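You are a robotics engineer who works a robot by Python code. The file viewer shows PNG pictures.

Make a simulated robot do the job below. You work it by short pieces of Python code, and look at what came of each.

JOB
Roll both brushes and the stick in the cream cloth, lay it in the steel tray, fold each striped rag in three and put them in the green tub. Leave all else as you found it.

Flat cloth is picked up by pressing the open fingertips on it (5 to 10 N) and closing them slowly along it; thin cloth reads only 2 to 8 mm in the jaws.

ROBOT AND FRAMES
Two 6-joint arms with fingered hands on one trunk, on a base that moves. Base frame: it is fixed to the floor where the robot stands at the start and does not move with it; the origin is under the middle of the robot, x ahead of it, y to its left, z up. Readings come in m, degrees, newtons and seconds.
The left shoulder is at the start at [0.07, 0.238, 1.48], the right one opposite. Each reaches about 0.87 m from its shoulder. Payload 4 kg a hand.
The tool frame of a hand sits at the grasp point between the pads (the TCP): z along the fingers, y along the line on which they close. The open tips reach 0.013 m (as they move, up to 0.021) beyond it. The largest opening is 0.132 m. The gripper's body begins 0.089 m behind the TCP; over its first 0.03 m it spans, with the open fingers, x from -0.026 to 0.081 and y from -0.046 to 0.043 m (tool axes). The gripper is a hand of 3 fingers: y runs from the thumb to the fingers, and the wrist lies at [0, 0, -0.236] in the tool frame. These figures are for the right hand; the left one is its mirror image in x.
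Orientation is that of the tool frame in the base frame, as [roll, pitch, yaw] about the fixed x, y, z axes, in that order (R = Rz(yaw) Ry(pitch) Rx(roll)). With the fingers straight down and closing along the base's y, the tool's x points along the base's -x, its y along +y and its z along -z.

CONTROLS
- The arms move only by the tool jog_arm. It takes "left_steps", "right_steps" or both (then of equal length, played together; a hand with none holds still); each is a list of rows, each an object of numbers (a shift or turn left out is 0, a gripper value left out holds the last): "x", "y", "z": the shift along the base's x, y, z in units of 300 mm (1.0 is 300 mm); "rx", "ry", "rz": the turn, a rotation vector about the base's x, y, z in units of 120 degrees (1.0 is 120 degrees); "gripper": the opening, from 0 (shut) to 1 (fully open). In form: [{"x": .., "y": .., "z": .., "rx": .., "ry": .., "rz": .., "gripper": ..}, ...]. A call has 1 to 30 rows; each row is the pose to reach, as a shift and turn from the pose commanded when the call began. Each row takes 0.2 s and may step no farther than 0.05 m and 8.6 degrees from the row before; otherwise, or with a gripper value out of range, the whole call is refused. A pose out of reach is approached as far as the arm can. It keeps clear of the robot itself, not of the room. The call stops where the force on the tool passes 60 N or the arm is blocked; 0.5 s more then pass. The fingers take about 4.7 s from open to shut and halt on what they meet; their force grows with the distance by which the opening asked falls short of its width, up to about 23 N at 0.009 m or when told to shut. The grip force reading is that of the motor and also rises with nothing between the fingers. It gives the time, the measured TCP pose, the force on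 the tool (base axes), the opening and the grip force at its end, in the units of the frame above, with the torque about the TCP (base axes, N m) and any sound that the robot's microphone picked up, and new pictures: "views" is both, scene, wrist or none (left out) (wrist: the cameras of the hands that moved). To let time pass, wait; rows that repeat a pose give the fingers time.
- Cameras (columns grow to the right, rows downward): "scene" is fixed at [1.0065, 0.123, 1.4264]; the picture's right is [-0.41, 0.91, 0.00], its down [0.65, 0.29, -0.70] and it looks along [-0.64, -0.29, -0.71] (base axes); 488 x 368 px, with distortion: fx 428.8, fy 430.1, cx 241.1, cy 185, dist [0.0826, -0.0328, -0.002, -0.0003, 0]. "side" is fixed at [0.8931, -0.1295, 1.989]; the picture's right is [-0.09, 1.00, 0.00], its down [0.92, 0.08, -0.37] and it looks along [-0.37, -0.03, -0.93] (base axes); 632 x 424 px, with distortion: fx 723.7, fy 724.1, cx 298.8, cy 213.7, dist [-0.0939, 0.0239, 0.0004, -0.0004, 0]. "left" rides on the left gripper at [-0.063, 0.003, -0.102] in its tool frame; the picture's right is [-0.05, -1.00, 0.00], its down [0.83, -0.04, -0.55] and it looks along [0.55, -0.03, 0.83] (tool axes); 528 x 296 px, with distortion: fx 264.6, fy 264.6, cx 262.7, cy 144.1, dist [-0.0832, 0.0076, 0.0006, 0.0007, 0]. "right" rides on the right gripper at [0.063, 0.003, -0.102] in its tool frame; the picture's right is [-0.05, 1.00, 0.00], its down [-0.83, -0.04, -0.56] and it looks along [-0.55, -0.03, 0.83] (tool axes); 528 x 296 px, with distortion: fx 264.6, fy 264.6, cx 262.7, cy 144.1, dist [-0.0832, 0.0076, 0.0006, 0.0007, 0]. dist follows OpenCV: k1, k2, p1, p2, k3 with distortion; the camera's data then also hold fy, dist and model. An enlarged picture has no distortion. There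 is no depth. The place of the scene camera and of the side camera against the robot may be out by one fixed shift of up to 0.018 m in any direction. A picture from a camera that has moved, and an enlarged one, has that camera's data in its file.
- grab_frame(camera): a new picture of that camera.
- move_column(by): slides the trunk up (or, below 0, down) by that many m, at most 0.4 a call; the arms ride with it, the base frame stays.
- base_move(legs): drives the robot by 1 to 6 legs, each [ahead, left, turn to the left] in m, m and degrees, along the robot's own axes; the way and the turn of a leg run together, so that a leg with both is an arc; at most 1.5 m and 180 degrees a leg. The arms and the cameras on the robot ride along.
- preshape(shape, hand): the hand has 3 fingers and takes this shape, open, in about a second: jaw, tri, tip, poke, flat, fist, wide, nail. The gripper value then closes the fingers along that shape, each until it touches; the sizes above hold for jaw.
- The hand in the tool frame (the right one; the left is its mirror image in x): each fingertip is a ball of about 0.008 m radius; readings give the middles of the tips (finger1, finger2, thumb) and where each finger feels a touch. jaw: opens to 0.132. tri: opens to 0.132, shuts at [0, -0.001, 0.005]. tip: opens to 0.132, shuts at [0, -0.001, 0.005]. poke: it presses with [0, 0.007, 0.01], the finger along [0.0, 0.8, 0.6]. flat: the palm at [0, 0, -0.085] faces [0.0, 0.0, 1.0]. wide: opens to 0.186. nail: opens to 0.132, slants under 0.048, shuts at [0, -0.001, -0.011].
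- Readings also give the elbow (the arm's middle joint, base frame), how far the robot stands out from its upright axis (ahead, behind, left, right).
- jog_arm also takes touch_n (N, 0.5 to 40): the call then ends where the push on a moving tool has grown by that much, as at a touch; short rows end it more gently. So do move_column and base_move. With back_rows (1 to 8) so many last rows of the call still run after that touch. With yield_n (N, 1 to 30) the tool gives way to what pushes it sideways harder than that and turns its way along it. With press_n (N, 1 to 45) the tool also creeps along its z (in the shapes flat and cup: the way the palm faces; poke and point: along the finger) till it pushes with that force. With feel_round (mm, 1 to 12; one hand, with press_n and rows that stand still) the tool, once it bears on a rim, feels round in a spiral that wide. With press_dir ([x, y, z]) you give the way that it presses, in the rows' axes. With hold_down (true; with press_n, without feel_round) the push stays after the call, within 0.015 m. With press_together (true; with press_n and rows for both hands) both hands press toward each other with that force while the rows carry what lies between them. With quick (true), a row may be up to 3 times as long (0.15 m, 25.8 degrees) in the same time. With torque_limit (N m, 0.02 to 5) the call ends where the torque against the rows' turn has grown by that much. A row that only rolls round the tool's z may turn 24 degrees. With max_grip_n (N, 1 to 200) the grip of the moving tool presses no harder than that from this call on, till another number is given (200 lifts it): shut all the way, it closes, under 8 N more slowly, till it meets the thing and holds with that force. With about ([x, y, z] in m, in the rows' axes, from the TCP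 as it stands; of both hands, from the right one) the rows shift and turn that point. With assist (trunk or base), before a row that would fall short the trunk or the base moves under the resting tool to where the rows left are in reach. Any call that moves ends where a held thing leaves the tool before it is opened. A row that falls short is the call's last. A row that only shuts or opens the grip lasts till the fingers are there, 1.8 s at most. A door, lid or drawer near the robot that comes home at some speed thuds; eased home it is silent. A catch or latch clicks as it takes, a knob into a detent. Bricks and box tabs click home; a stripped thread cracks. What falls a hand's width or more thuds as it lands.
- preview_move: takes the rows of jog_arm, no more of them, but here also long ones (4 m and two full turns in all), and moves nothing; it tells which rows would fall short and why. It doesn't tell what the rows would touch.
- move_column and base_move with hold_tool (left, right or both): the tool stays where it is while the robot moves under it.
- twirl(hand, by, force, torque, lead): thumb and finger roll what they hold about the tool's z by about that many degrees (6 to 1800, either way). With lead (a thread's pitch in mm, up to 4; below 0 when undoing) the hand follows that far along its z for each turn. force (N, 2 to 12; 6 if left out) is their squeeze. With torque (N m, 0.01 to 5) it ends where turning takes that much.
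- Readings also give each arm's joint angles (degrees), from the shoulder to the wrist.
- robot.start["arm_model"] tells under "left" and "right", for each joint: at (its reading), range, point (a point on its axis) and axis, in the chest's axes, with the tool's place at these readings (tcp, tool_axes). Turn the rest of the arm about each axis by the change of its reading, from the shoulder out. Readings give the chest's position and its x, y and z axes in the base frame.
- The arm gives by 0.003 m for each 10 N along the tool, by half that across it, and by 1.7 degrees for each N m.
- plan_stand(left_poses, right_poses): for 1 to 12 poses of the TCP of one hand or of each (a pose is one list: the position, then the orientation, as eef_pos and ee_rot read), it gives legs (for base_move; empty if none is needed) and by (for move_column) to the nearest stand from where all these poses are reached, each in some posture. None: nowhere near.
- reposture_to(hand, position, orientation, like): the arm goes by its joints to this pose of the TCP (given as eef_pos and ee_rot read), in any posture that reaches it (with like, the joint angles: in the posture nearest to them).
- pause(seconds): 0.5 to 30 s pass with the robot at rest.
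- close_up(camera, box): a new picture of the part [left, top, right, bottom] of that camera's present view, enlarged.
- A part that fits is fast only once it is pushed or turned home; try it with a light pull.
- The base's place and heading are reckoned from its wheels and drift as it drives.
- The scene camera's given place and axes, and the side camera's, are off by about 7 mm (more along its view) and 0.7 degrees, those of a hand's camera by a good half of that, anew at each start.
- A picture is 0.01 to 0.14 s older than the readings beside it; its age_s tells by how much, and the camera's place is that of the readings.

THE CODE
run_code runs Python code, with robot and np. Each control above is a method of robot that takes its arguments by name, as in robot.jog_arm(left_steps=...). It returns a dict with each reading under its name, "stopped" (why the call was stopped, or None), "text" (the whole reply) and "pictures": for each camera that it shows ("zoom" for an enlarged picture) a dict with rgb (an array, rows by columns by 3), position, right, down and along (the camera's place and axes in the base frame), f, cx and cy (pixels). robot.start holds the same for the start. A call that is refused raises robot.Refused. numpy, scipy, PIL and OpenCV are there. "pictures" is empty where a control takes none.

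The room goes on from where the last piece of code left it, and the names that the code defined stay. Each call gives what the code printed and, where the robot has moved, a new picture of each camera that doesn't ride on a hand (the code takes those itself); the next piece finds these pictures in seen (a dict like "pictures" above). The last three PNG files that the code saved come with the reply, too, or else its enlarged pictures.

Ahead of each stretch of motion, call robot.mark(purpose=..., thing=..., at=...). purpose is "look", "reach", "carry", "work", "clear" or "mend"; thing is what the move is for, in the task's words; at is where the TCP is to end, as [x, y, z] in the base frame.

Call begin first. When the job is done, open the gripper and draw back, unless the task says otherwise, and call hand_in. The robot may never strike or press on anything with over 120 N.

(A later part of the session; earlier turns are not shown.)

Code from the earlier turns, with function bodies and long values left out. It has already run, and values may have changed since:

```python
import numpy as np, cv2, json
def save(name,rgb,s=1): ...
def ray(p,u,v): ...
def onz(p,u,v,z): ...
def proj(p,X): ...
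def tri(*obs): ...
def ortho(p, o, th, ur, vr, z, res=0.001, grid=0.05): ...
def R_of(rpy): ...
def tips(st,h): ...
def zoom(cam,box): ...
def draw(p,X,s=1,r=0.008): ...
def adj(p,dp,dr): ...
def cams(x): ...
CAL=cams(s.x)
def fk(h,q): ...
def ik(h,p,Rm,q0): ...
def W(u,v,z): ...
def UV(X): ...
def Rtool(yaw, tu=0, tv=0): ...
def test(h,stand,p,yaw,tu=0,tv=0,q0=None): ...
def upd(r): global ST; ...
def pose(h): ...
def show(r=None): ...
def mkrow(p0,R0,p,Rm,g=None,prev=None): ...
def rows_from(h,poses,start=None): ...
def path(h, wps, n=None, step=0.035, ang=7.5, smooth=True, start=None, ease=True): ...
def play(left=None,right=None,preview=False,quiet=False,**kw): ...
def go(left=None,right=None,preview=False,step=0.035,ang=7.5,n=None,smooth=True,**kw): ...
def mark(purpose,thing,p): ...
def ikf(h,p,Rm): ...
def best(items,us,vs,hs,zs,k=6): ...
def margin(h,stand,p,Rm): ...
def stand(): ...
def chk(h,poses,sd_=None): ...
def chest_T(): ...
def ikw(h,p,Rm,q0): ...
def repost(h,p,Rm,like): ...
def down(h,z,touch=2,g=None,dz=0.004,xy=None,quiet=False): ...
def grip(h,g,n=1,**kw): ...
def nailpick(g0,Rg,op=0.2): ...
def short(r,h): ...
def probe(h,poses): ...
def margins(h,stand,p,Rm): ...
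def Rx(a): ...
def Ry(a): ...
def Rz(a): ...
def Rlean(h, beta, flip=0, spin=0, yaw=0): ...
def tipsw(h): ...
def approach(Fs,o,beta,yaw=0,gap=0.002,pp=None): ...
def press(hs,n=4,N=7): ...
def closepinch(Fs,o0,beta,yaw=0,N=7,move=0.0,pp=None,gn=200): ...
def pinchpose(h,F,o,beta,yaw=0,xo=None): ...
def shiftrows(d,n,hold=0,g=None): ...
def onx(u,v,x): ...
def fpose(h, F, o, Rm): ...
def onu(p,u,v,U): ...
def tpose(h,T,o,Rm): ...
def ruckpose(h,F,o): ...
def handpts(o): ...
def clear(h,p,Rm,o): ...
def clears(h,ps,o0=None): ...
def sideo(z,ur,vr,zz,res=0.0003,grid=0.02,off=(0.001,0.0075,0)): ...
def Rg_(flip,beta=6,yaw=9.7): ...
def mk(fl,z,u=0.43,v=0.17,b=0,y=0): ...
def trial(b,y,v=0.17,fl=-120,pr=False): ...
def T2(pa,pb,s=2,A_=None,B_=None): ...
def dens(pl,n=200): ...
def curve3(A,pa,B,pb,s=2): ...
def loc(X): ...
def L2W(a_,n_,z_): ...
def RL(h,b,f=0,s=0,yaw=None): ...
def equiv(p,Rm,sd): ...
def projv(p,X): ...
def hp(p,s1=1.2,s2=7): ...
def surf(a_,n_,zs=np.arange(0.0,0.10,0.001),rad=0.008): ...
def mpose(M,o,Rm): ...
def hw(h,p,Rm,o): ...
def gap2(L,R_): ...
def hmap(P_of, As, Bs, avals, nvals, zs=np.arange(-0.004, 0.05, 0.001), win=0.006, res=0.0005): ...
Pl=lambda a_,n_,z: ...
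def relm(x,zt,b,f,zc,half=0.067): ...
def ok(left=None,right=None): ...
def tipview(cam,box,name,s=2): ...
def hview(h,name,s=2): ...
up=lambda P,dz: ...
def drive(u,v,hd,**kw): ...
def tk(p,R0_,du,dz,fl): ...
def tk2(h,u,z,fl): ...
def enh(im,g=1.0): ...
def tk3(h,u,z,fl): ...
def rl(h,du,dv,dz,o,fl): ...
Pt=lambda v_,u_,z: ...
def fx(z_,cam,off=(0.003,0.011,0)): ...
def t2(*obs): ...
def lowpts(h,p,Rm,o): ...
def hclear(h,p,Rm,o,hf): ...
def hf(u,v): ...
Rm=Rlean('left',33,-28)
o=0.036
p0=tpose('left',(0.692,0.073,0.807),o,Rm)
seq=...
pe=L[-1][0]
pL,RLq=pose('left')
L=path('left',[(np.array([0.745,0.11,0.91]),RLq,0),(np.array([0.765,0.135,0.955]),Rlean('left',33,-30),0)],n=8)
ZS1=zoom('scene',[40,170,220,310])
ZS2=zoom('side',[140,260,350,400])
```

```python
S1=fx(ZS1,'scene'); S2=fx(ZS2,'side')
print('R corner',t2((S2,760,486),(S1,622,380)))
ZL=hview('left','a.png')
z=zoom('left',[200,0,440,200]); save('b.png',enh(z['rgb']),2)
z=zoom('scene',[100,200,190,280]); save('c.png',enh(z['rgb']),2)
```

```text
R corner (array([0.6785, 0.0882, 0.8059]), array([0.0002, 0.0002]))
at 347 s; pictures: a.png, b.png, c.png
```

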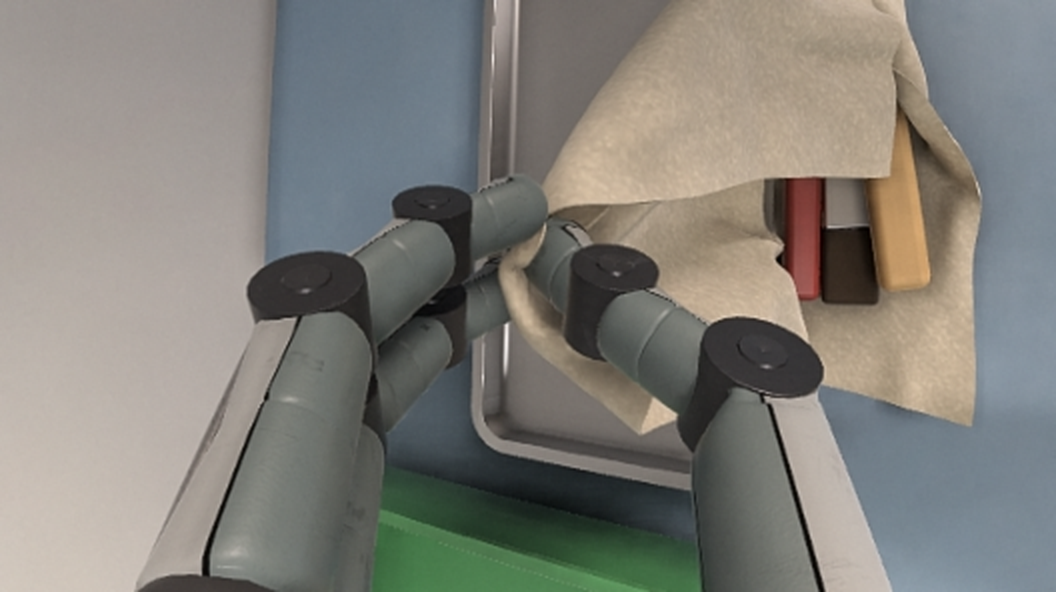

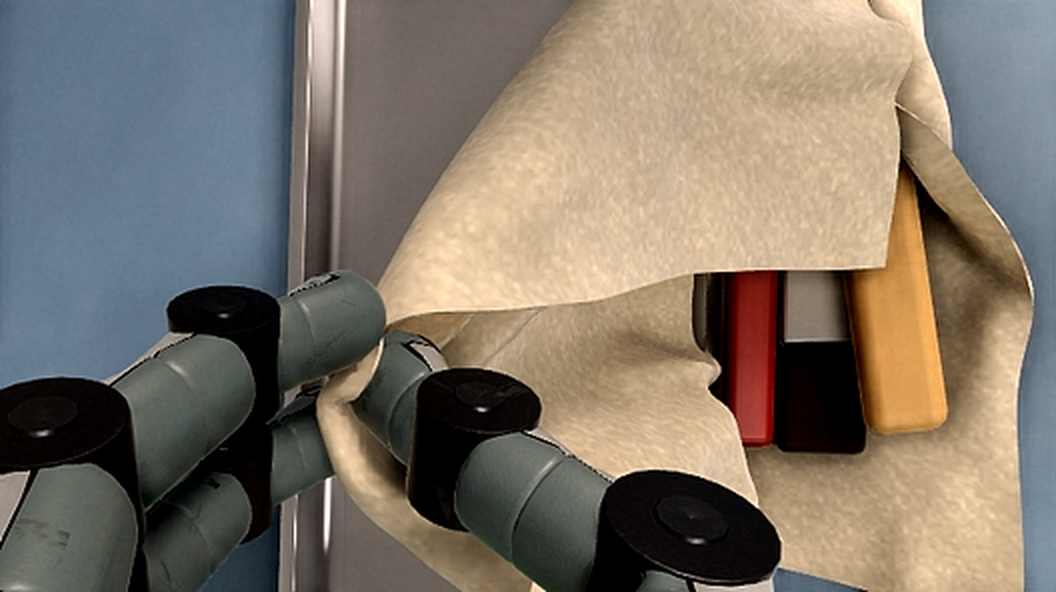

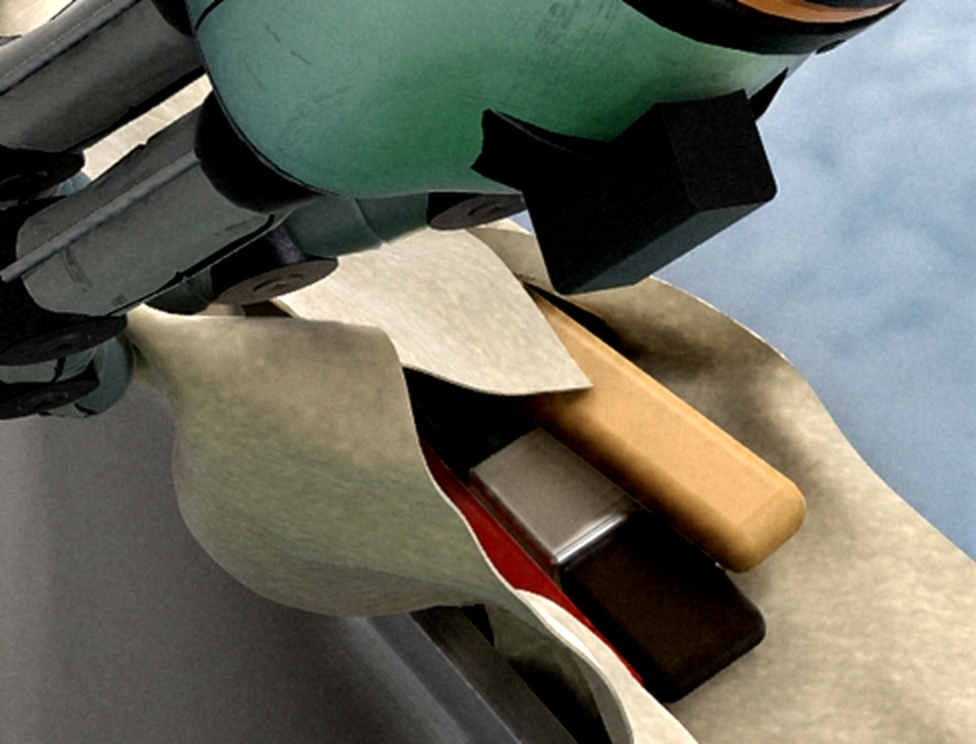

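```python
pL,RLq=pose('left')
mark('mend','cream cloth (take its right corner)',(0.655,0.02,0.865))
Rm=Rlean('right',40,-40)
L=path('left',[(np.array([0.748,0.135,0.982]),RLq,0)],n=8)
Rr=path('right',[(np.array([0.655,0.02,0.865]),Rm,0.04/0.132)],n=8)
print(chk('left',L),chk('right',Rr))
if ok(L,Rr):
    r=play(left=L,right=Rr)
ZS1=zoom('scene',[90,190,210,290]); save('a.png',enh(ZS1['rgb']),2)
ZR=hview('right','b.png'); ZL=hview('left','c.png')
```

```text
(0.076, 'abd', 7) (-0.006, 'abd', 7)
left uvz [0.7476 0.1353 0.9812] z [ 0.42 -0.55 -0.73] y [ 0.86 -0.    0.5 ] open 0.0 gf 15.9 F [2.  0.4 1.9] q [31.4, -2.2, 0.0, 80.8, 31.2, -83.3, -4.4]
right uvz [0.6551 0.0201 0.865 ] z [ 0.49  0.65 -0.58] y [ 0.77 -0.    0.64] open 0.04 gf 0.0 F [-1.7 -0.5  0.5] q [7.1, -9.8, 0.0, 87.0, 36.6, -62.7, -24.6]
t 348.7 stopped None chest [0.084 0.04  1.32 ] base [0.0912, 0.0031, -23.5]
  | left joints allow a turn about the tool's z of: [160.0, -170.0]
  | right joints allow a turn about the tool's z of: [190.0, -140.0]
at 349 s; pictures: scene, side, a.png, b.png, c.png
```

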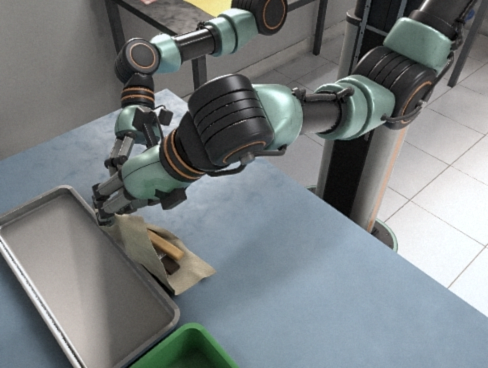

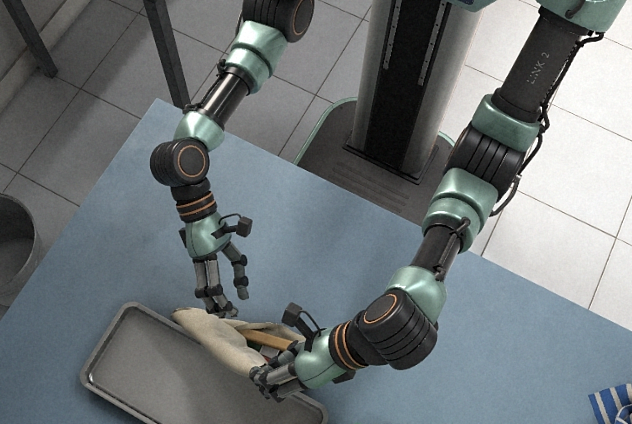

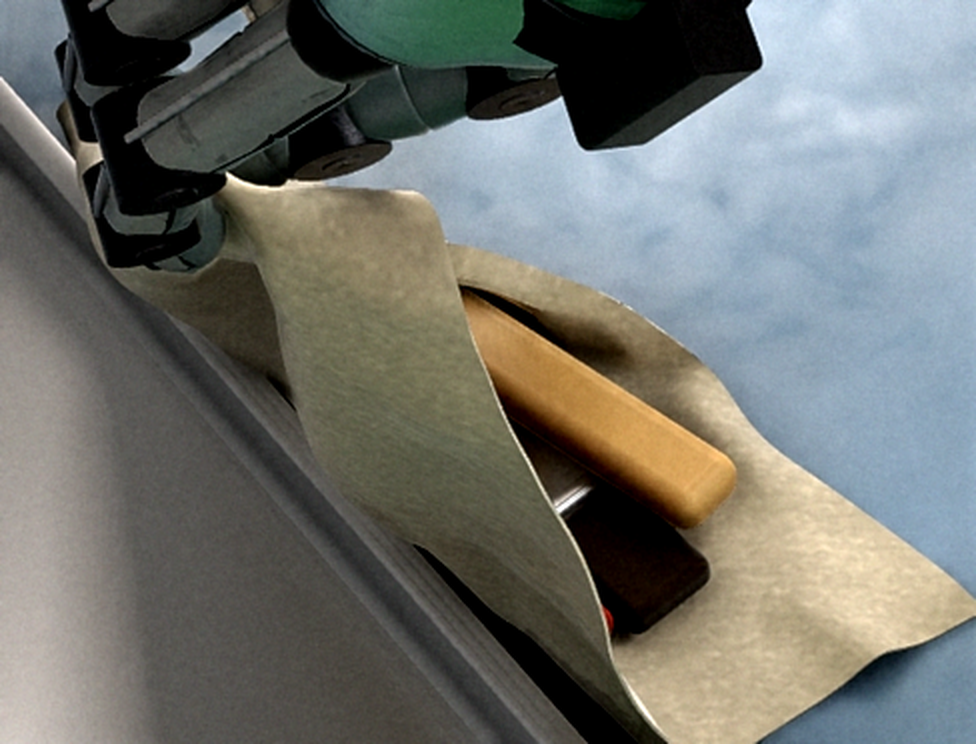

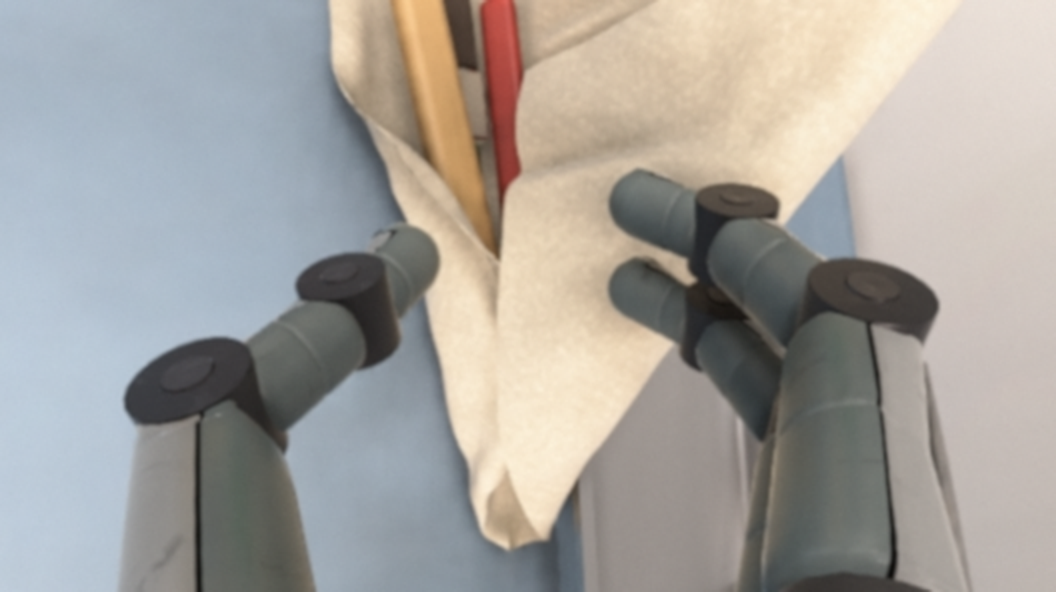

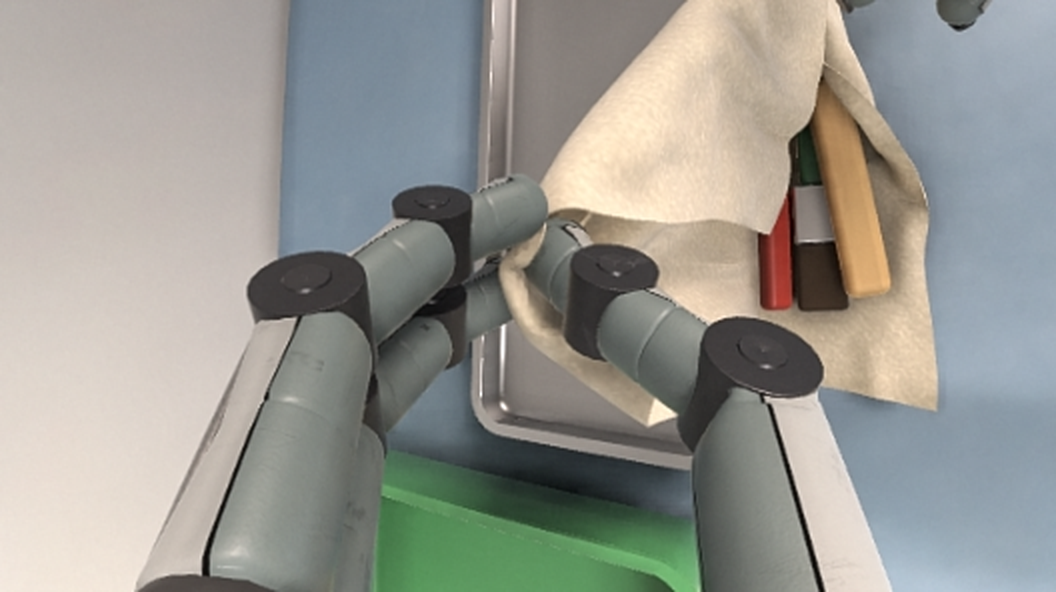

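```python
ZLa=adj(ZL,*CAL['left'])
print('corner',t2((ZLa,770,233),(ZR,525,72)))
print('bend',t2((ZLa,790,137),(ZR,507,188)))
print('red end',t2((ZLa,775,308),(ZR,497,0)))
print('flap meet',t2((ZLa,826,60),(ZR,497,262)))
ZS2=zoom('side',[160,280,330,394]); save('a.png',enh(ZS2['rgb']),2)
z=zoom('right',[180,0,380,150]); save('b.png',enh(z['rgb'],0.8),2)
print(tipsw('right'))
```

```text
corner (array([0.7047, 0.1096, 0.808 ]), array([0.001, 0.001]))
bend (array([0.6971, 0.0618, 0.8036]), array([0.0012, 0.0012]))
red end (array([0.7011, 0.1465, 0.7967]), array([0.0015, 0.0015]))
flap meet (array([0.6816, 0.0303, 0.817 ]), array([0.0011, 0.0011]))
[[0.67389224 0.03221498 0.8857933 ]
 [0.68387519 0.01321022 0.87457457]
 [0.63486005 0.02233467 0.84451379]]
at 349 s; pictures: a.png, b.png
```

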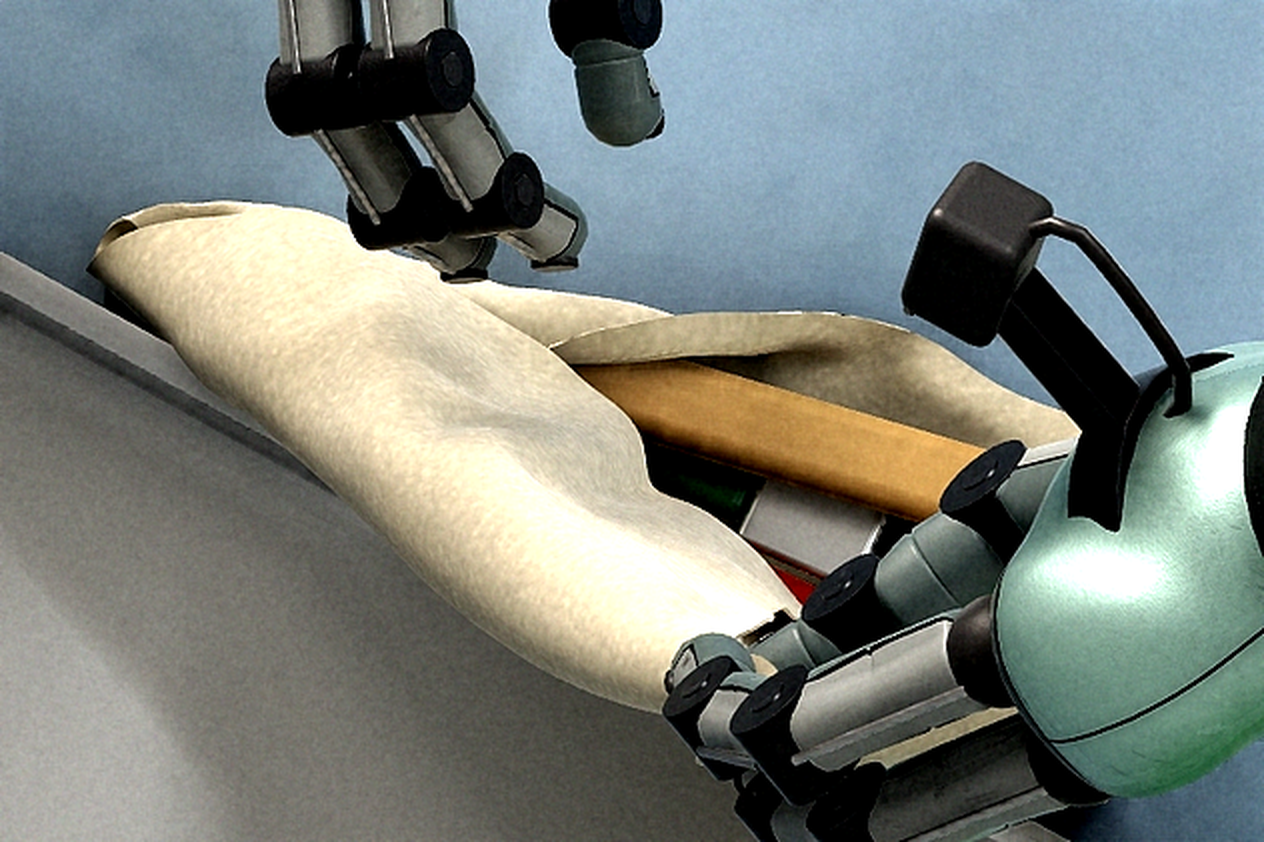

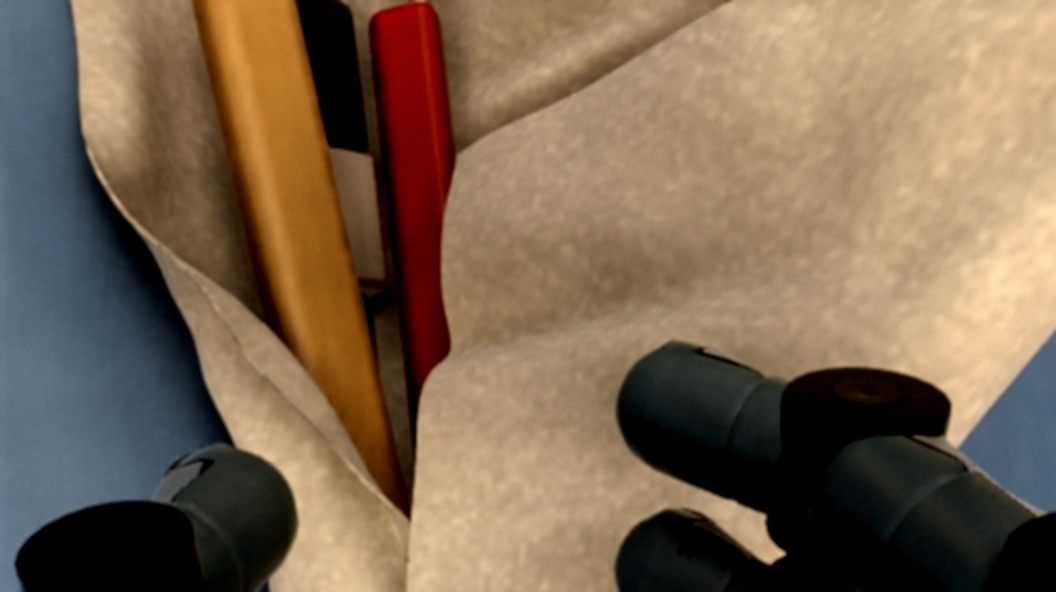

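```python
pL,RLq=pose('left')
items=[('left',pL,RLq),('left',np.array([0.83,0.135,0.90]),Rlean('left',35,-30)),('left',np.array([0.885,0.14,0.84]),Rlean('left',33,-25)),
('right',np.array([0.705,0.085,0.815]),Rlean('right',45,-28)),('right',np.array([0.885,-0.07,0.84]),Rlean('right',25,-25))]
print(best(items,np.arange(0.08,0.27,0.02),np.arange(0.04,0.17,0.015),[0,-8,8],np.arange(1.2,1.35,0.03)))
print(best(items,np.arange(0.08,0.27,0.02),np.arange(0.04,0.17,0.015),[0],[1.32]))
print(best(items,np.arange(0.08,0.27,0.02),np.arange(0.04,0.17,0.015),[0],[1.26]))
```

```text
[(-0.012, 0.14, 0.1, 0.0, 1.2), (-0.012, 0.14, 0.085, 0.0, 1.23), (-0.013, 0.16, 0.085, 0.0, 1.26), (-0.013, 0.12, 0.085, 0.0, 1.2), (-0.014, 0.14, 0.085, 0.0, 1.26), (-0.015, 0.16, 0.085, 0.0, 1.29)]
[(-0.019, 0.18, 0.07, 0.0, 1.32), (-0.02, 0.16, 0.07, 0.0, 1.32), (-0.021, 0.16, 0.085, 0.0, 1.32), (-0.024, 0.2, 0.07, 0.0, 1.32), (-0.025, 0.18, 0.085, 0.0, 1.32), (-0.027, 0.16, 0.055, 0.0, 1.32)]
[(-0.013, 0.16, 0.085, 0.0, 1.26), (-0.014, 0.14, 0.085, 0.0, 1.26), (-0.017, 0.14, 0.1, 0.0, 1.26), (-0.021, 0.14, 0.07, 0.0, 1.26), (-0.027, 0.16, 0.07, 0.0, 1.26), (-0.028, 0.18, 0.085, 0.0, 1.26)]
at 349 s; pictures: none, as the robot has not moved
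```

```python
def bestR(h,sd,p,leans,flips,yaws=(0,),want=0.02):
    out=[]
    for b in leans:
        for f in flips:
            for y in yaws:
                m=min(margins(h,sd,np.array(p),Rz(y)@Rlean(h,b,f)).values()); out.append((round(min(m,want),3),-b,f,y))
    out.sort(reverse=True); m,b,f,y=out[0]; return float(m),-b,f,y
for sd in [(0.16,0.085,0,1.26),(0.18,0.10,0,1.26),(0.2,0.085,0,1.28),(0.14,0.07,0,1.24),(0.2,0.11,0,1.26)]:
    print(sd, chk('left',[(pL,RLq)],sd), bestR('left',sd,(0.83,0.135,0.90),range(20,60,5),range(-50,0,5)), bestR('left',sd,(0.885,0.14,0.84),range(20,60,5),range(-50,0,5)),
      bestR('right',sd,(0.705,0.085,0.815),range(25,65,5),range(-35,-20,5)), bestR('right',sd,(0.885,-0.07,0.84),range(10,60,5),range(-50,0,5)))
```

```text
(0.16, 0.085, 0, 1.26) (-0.013, 'abd', 0) (0.02, 20, -5, 0) (0.02, 20, -30, 0) (0.02, 55, -25, 0) (0.02, 10, -25, 0)
(0.18, 0.1, 0, 1.26) (-0.053, 'abd', 0) (0.02, 20, -5, 0) (0.02, 20, -25, 0) (0.02, 50, -25, 0) (0.02, 10, -20, 0)
(0.2, 0.085, 0, 1.28) (-0.042, 'abd', 0) (0.02, 20, -5, 0) (0.02, 20, -20, 0) (0.02, 60, -25, 0) (0.02, 10, -15, 0)
(0.14, 0.07, 0, 1.24) (0.024, 'abd', 0) (0.02, 20, -10, 0) (0.02, 20, -35, 0) (0.02, 60, -25, 0) (0.02, 10, -30, 0)
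(0.2, 0.11, 0, 1.26) (-0.088, 'abd', 0) (0.02, 25, -5, 0) (0.02, 25, -20, 0) (0.02, 50, -25, 0) (0.02, 10, -10, 0)
at 349 s; pictures: none, as the robot has not moved
```

```python
pL,RLq=pose('left'); pR,RRq=pose('right')
mark('mend','cream cloth (open it out)',(0.825,0.135,0.905))
L=path('left',[(np.array([0.79,0.135,0.955]),Rlean('left',32,-33),0),(np.array([0.825,0.135,0.905]),Rlean('left',30,-36),0)],n=7)
Rr=path('right',[(np.array([0.668,0.045,0.868]),Rlean('right',52,-25),0.036/0.132)],n=7)
print(chk('left',L),chk('right',Rr))
sd=(0.175,0.095,0,1.26)
print(chk('left',L[-1:],sd),chk('right',Rr[-1:],sd))
if ok(L,Rr):
    r=play(left=L,right=Rr)
ZS1=zoom('scene',[60,190,210,310]); save('a.png',enh(ZS1['rgb']),2)
ZR=hview('right','b.png'); ZL=hview('left','c.png')
```

```text
(0.022, 'far', 6) (-0.002, 'abd', 0)
(-0.01, 'abd', 0) (0.064, 'abd', 0)
left uvz [0.8256 0.1351 0.9046] z [ 0.51 -0.5  -0.7 ] y [0.81 0.   0.59] open 0.0 gf 15.8 F [2.  0.2 1.8] q [42.3, -2.6, 0.0, 47.5, 33.2, -58.4, -18.7]
right uvz [0.6681 0.0448 0.8684] z [ 0.26  0.79 -0.56] y [ 0.91 -0.    0.42] open 0.0369 gf 0.1 F [-1.2 -1.2  1.1] q [19.9, -6.9, 0.0, 70.2, 47.6, -72.8, -18.3]
t 350.6 stopped None chest [0.085 0.04  1.32 ] base [0.0912, 0.0031, -23.5]
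  | left joints allow a turn about the tool's z of: [150.0, -190.0]
  | right joints allow a turn about the tool's z of: [190.0, -150.0]
at 351 s; pictures: scene, side, a.png, b.png, c.png
```

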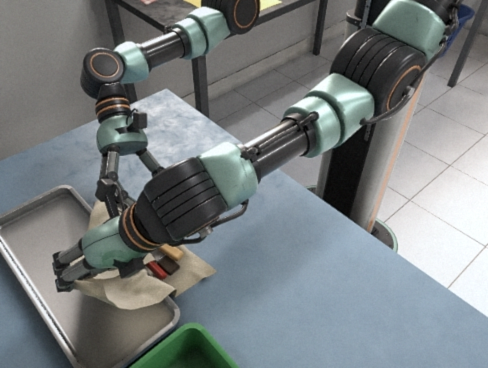

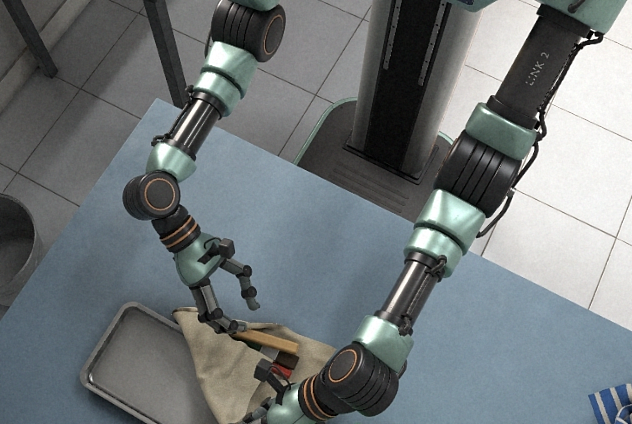

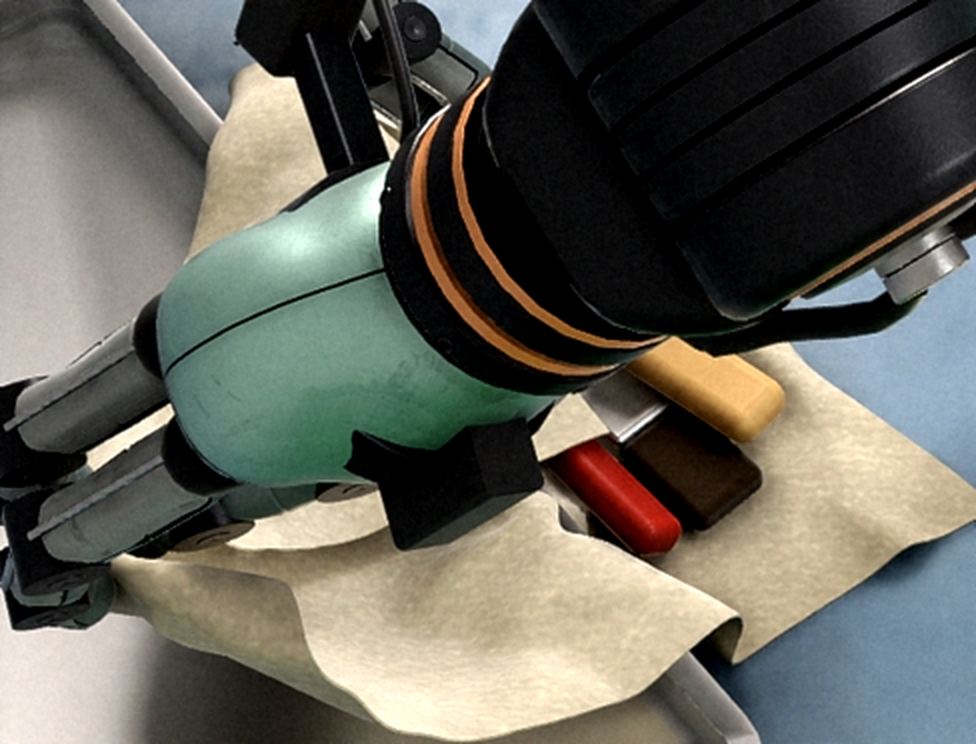

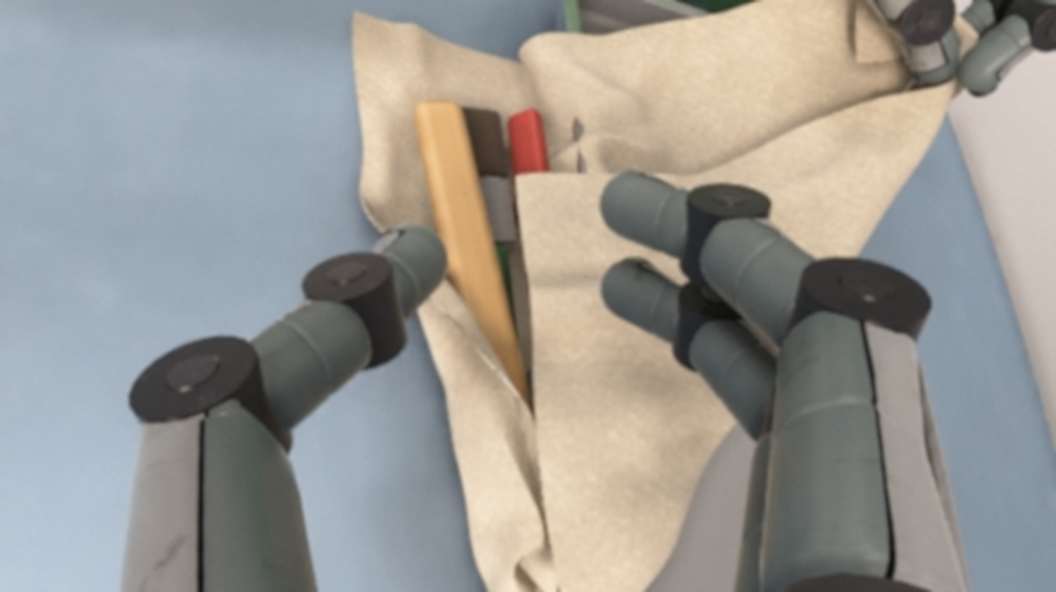

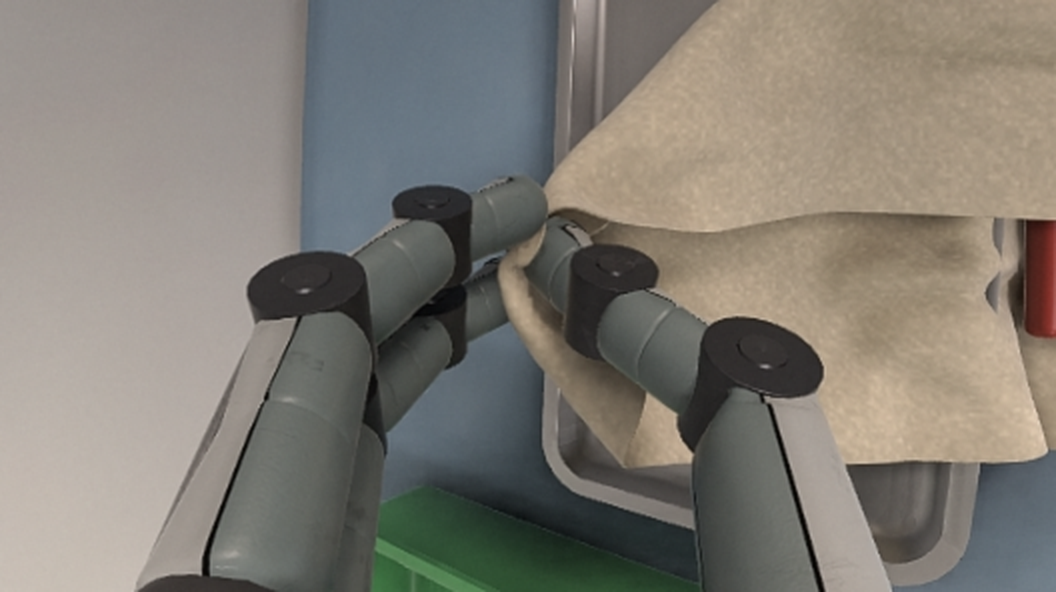

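```python
ZS1=zoom('scene',[130,240,190,290]); save('a.png',enh(ZS1['rgb']),2)
ZS2=zoom('side',[215,320,325,395]); save('b.png',enh(ZS2['rgb']),2)
ZRz=zoom('right',[200,40,340,160]); save('c.png',enh(ZRz['rgb'],0.9),2)
```

```text
at 351 s; pictures: a.png, b.png, c.png
```

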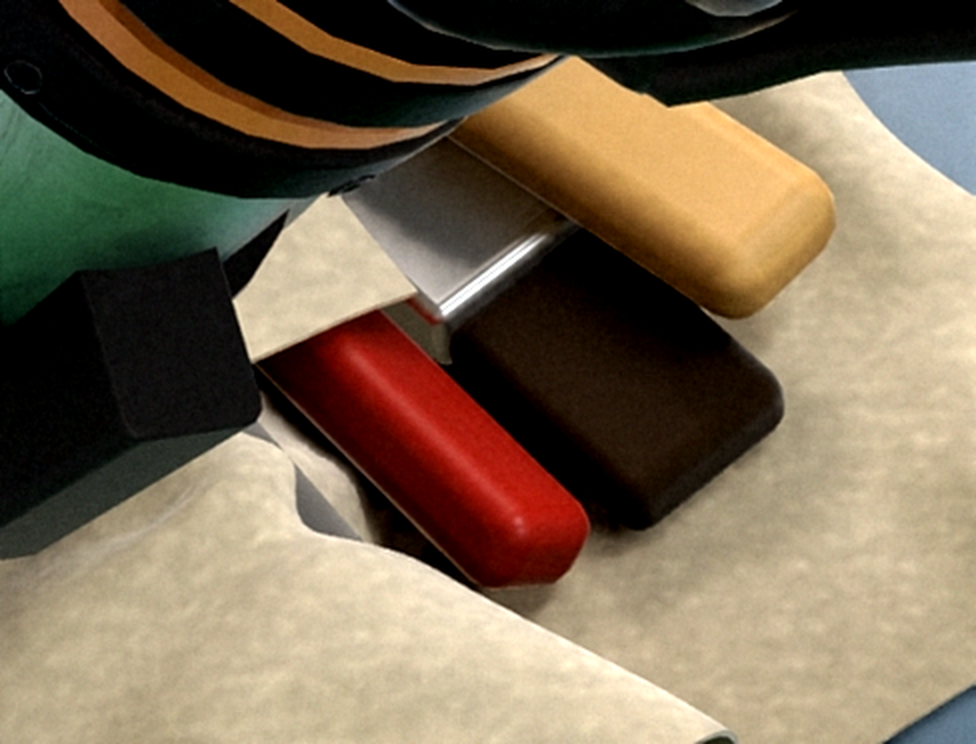

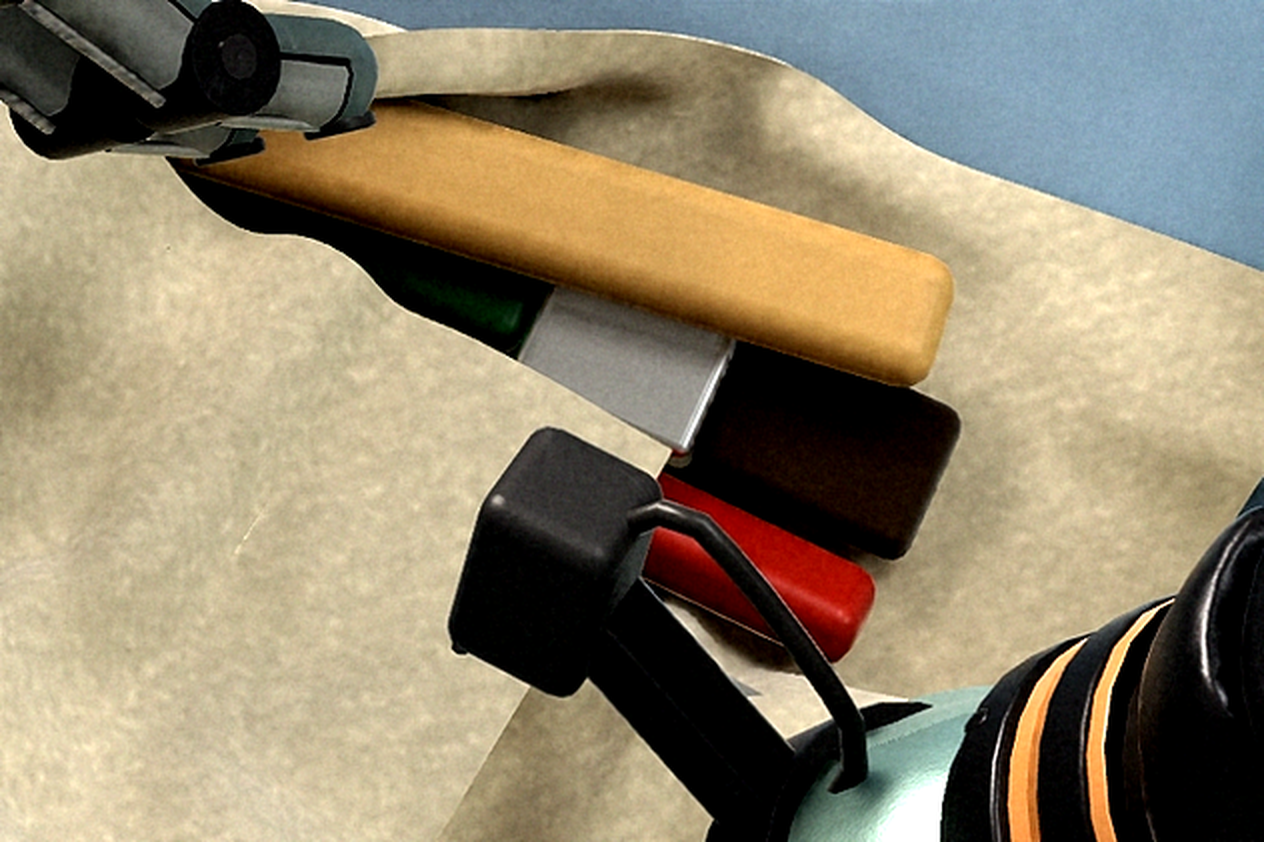

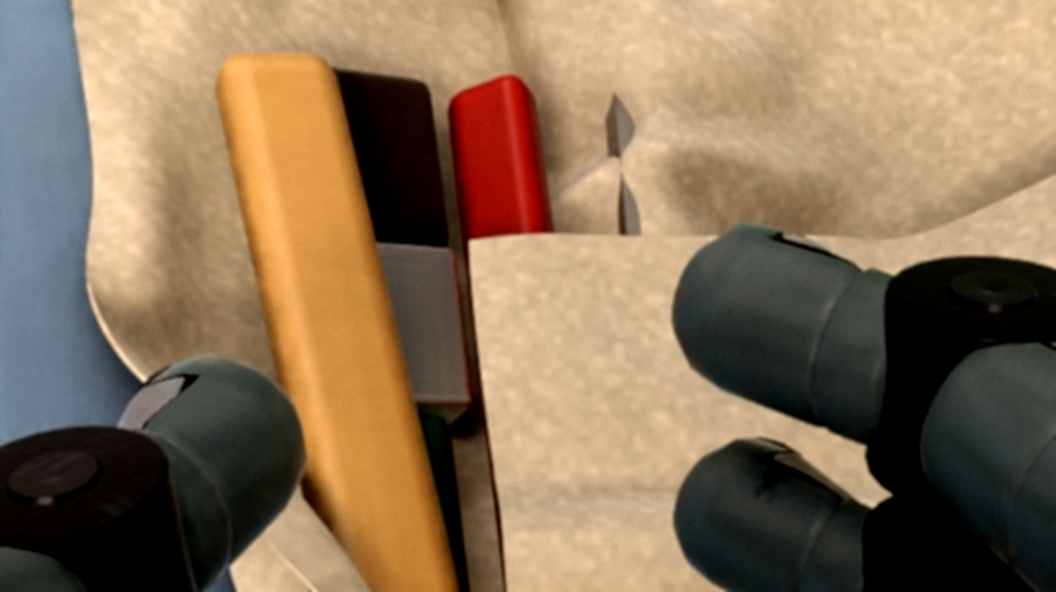

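```python
S1=fx(ZS1,'scene'); S2=fx(ZS2,'side')
print('corner',t2((S1,415,294),(S2,673,447),(ZRz,470,240)))
print('ferrule far-left',t2((S1,441,312),(S2,685,450),(ZRz,452,249)))
print('red end',t2((S1,545,540),(S2,850,615),(ZRz,490,83)))
print('stick end',t2((S1,770,215),(S2,925,315),(ZRz,278,60)))
print('rim poke',t2((S1,315,515),(ZRz,620,130)))
print(curve3(ZRz,[(470,240),(484,400),(497,500),(505,590)],S2,[(673,447),(520,360),(400,305),(340,250),(250,230),(175,165)]).round(4))
print(curve3(ZRz,[(470,240),(550,233),(640,236),(900,237)],S2,[(673,447),(660,475),(528,690),(440,840)]).round(4))
```

```text
corner (array([0.6976, 0.1133, 0.7964]), array([0.0019, 0.0004, 0.0021]))
ferrule far-left (array([0.696 , 0.1142, 0.7915]), array([0.0014, 0.0004, 0.0018]))
red end (array([0.7049, 0.1482, 0.7926]), array([0.0015, 0.0016, 0.003 ]))
stick end (array([0.6633, 0.1363, 0.8025]), array([0.0017, 0.0008, 0.002 ]))
rim poke (array([0.7244, 0.1361, 0.8038]), array([0.0025, 0.0025]))
[[0.6967 0.1135 0.7965 0.0011]
 [0.6972 0.0855 0.7963 0.0001]
 [0.6986 0.0682 0.7971 0.    ]
 [0.6974 0.0524 0.8015 0.    ]]
[[0.6967 0.1135 0.7965 0.0011]
 [0.7073 0.1139 0.8036 0.    ]
 [0.7219 0.1137 0.8078 0.    ]
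 [0.7647 0.114  0.8218 0.    ]]
at 351 s; pictures: none, as the robot has not moved
```

```python
pL,RLq=pose('left'); pR,RRq=pose('right')
mark('mend','cream cloth (bring its right corner over the stick)',(0.66,0.13,0.96))
wl=[(np.array([0.775,0.135,0.955]),Rlean('left',32,-32),0),(np.array([0.72,0.133,0.977]),Rlean('left',34,-28),0),(np.array([0.665,0.13,0.975]),Rlean('left',37,-22),0),(np.array([0.655,0.128,0.958]),Rlean('left',38,-20),0)]
L=path('left',wl,n=13)
Rr=path('right',[(np.array([0.595,0.01,0.865]),Rlean('right',54,-25),0.036/0.132)],n=6); Rr+=[Rr[-1]]*7
print(chk('left',L),chk('right',Rr))
if ok(L,Rr):
    r=play(left=L,right=Rr)
ZS1=zoom('scene',[110,200,230,300]); save('a.png',enh(ZS1['rgb']),2)
ZR=hview('right','b.png'); ZL=hview('left','c.png')
```

```text
(0.029, 'far', 0) (0.021, 'abd', 0)
left uvz [0.654  0.1272 0.9594] z [ 0.27 -0.61 -0.74] y [ 0.94 -0.    0.34] open 0.0 gf 16.4 F [1.9 0.9 2. ] q [20.3, -1.2, 0.0, 94.7, 36.9, -93.9, 2.6]
right uvz [0.5948 0.0104 0.8647] z [ 0.25  0.81 -0.53] y [0.9  0.   0.43] open 0.0369 gf 0.0 F [-1.7 -1.4  1.1] q [6.6, -2.3, 0.0, 86.3, 53.9, -76.9, -18.6]
t 353.9 stopped None chest [0.083 0.04  1.32 ] base [0.0912, 0.0031, -23.5]
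  | left joints allow a turn about the tool's z of: [170.0, -170.0]
  | right joints allow a turn about the tool's z of: [190.0, -150.0]
at 354 s; pictures: scene, side, a.png, b.png, c.png
```

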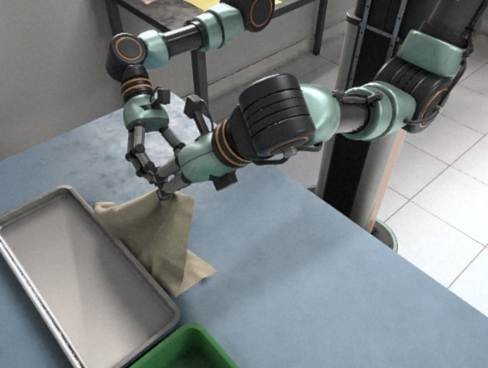

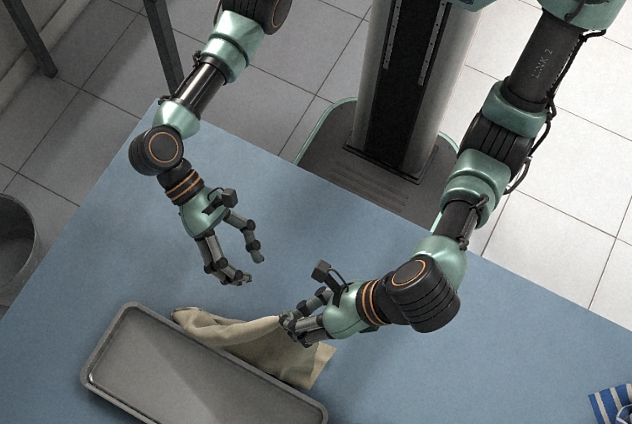

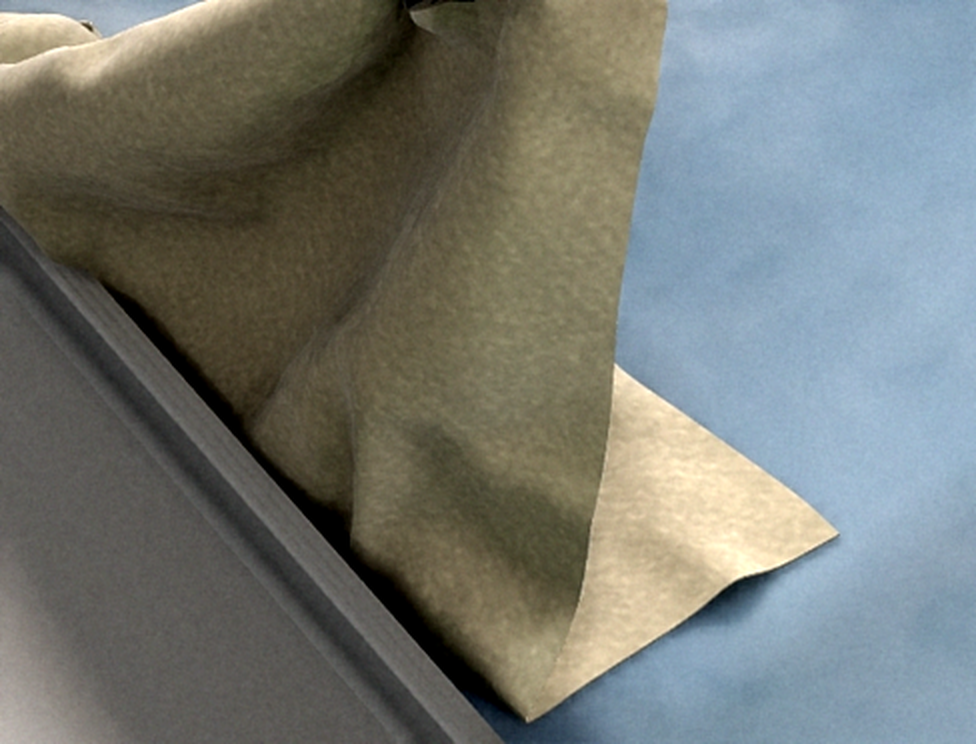

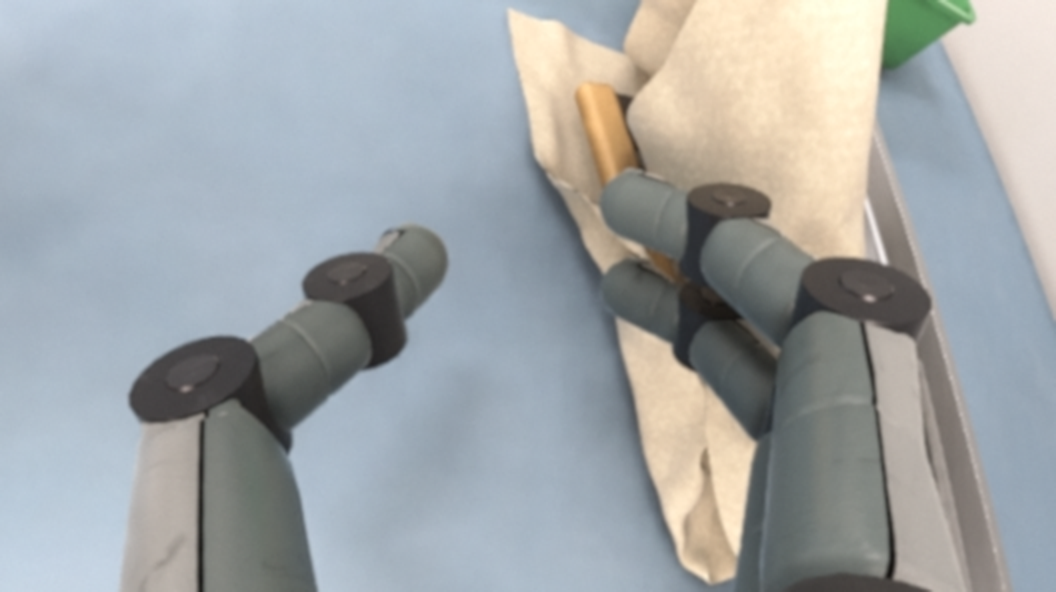

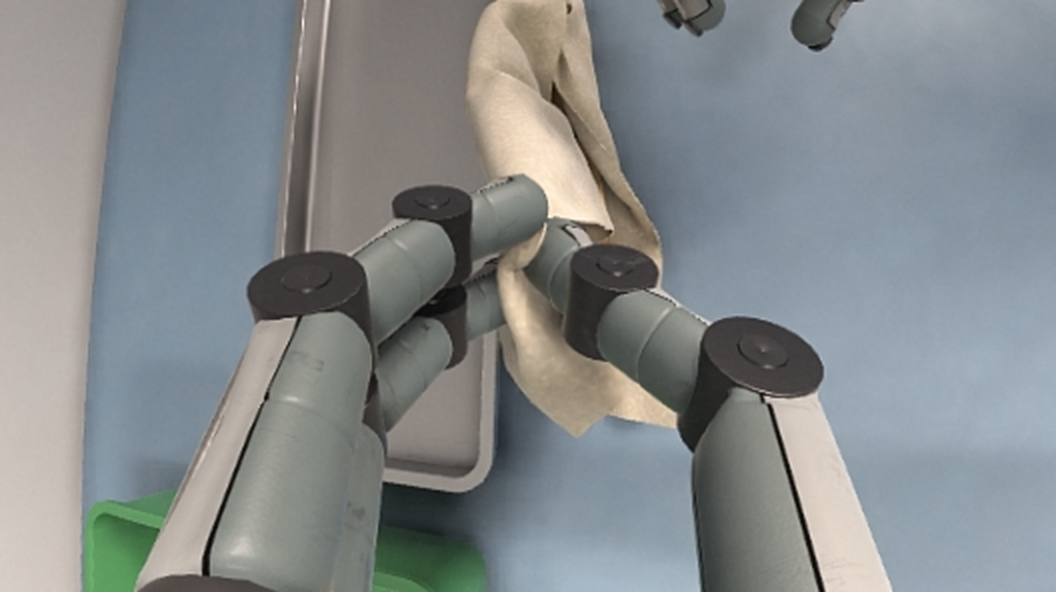

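```python
show()
ZRz=zoom('right',[240,0,460,130]); save('a.png',enh(ZRz['rgb'],0.9),2)
ZLz=zoom('left',[200,0,360,150]); save('b.png',enh(ZLz['rgb'],0.9),2)
ZS2=zoom('side',[160,280,350,405]); save('c.png',enh(ZS2['rgb']),2)
```

```text
left uvz [0.654  0.1272 0.9594] z [ 0.27 -0.61 -0.74] y [ 0.94 -0.    0.34] open 0.0 gf 16.4 F [1.9 0.9 2. ] q [20.3, -1.2, 0.0, 94.7, 36.9, -93.9, 2.6]
right uvz [0.5948 0.0104 0.8647] z [ 0.25  0.81 -0.53] y [0.9  0.   0.43] open 0.0369 gf 0.0 F [-1.7 -1.4  1.1] q [6.6, -2.3, 0.0, 86.3, 53.9, -76.9, -18.6]
t 353.9 stopped None chest [0.083 0.04  1.32 ] base [0.0912, 0.0031, -23.5]
at 354 s; pictures: a.png, b.png, c.png
```

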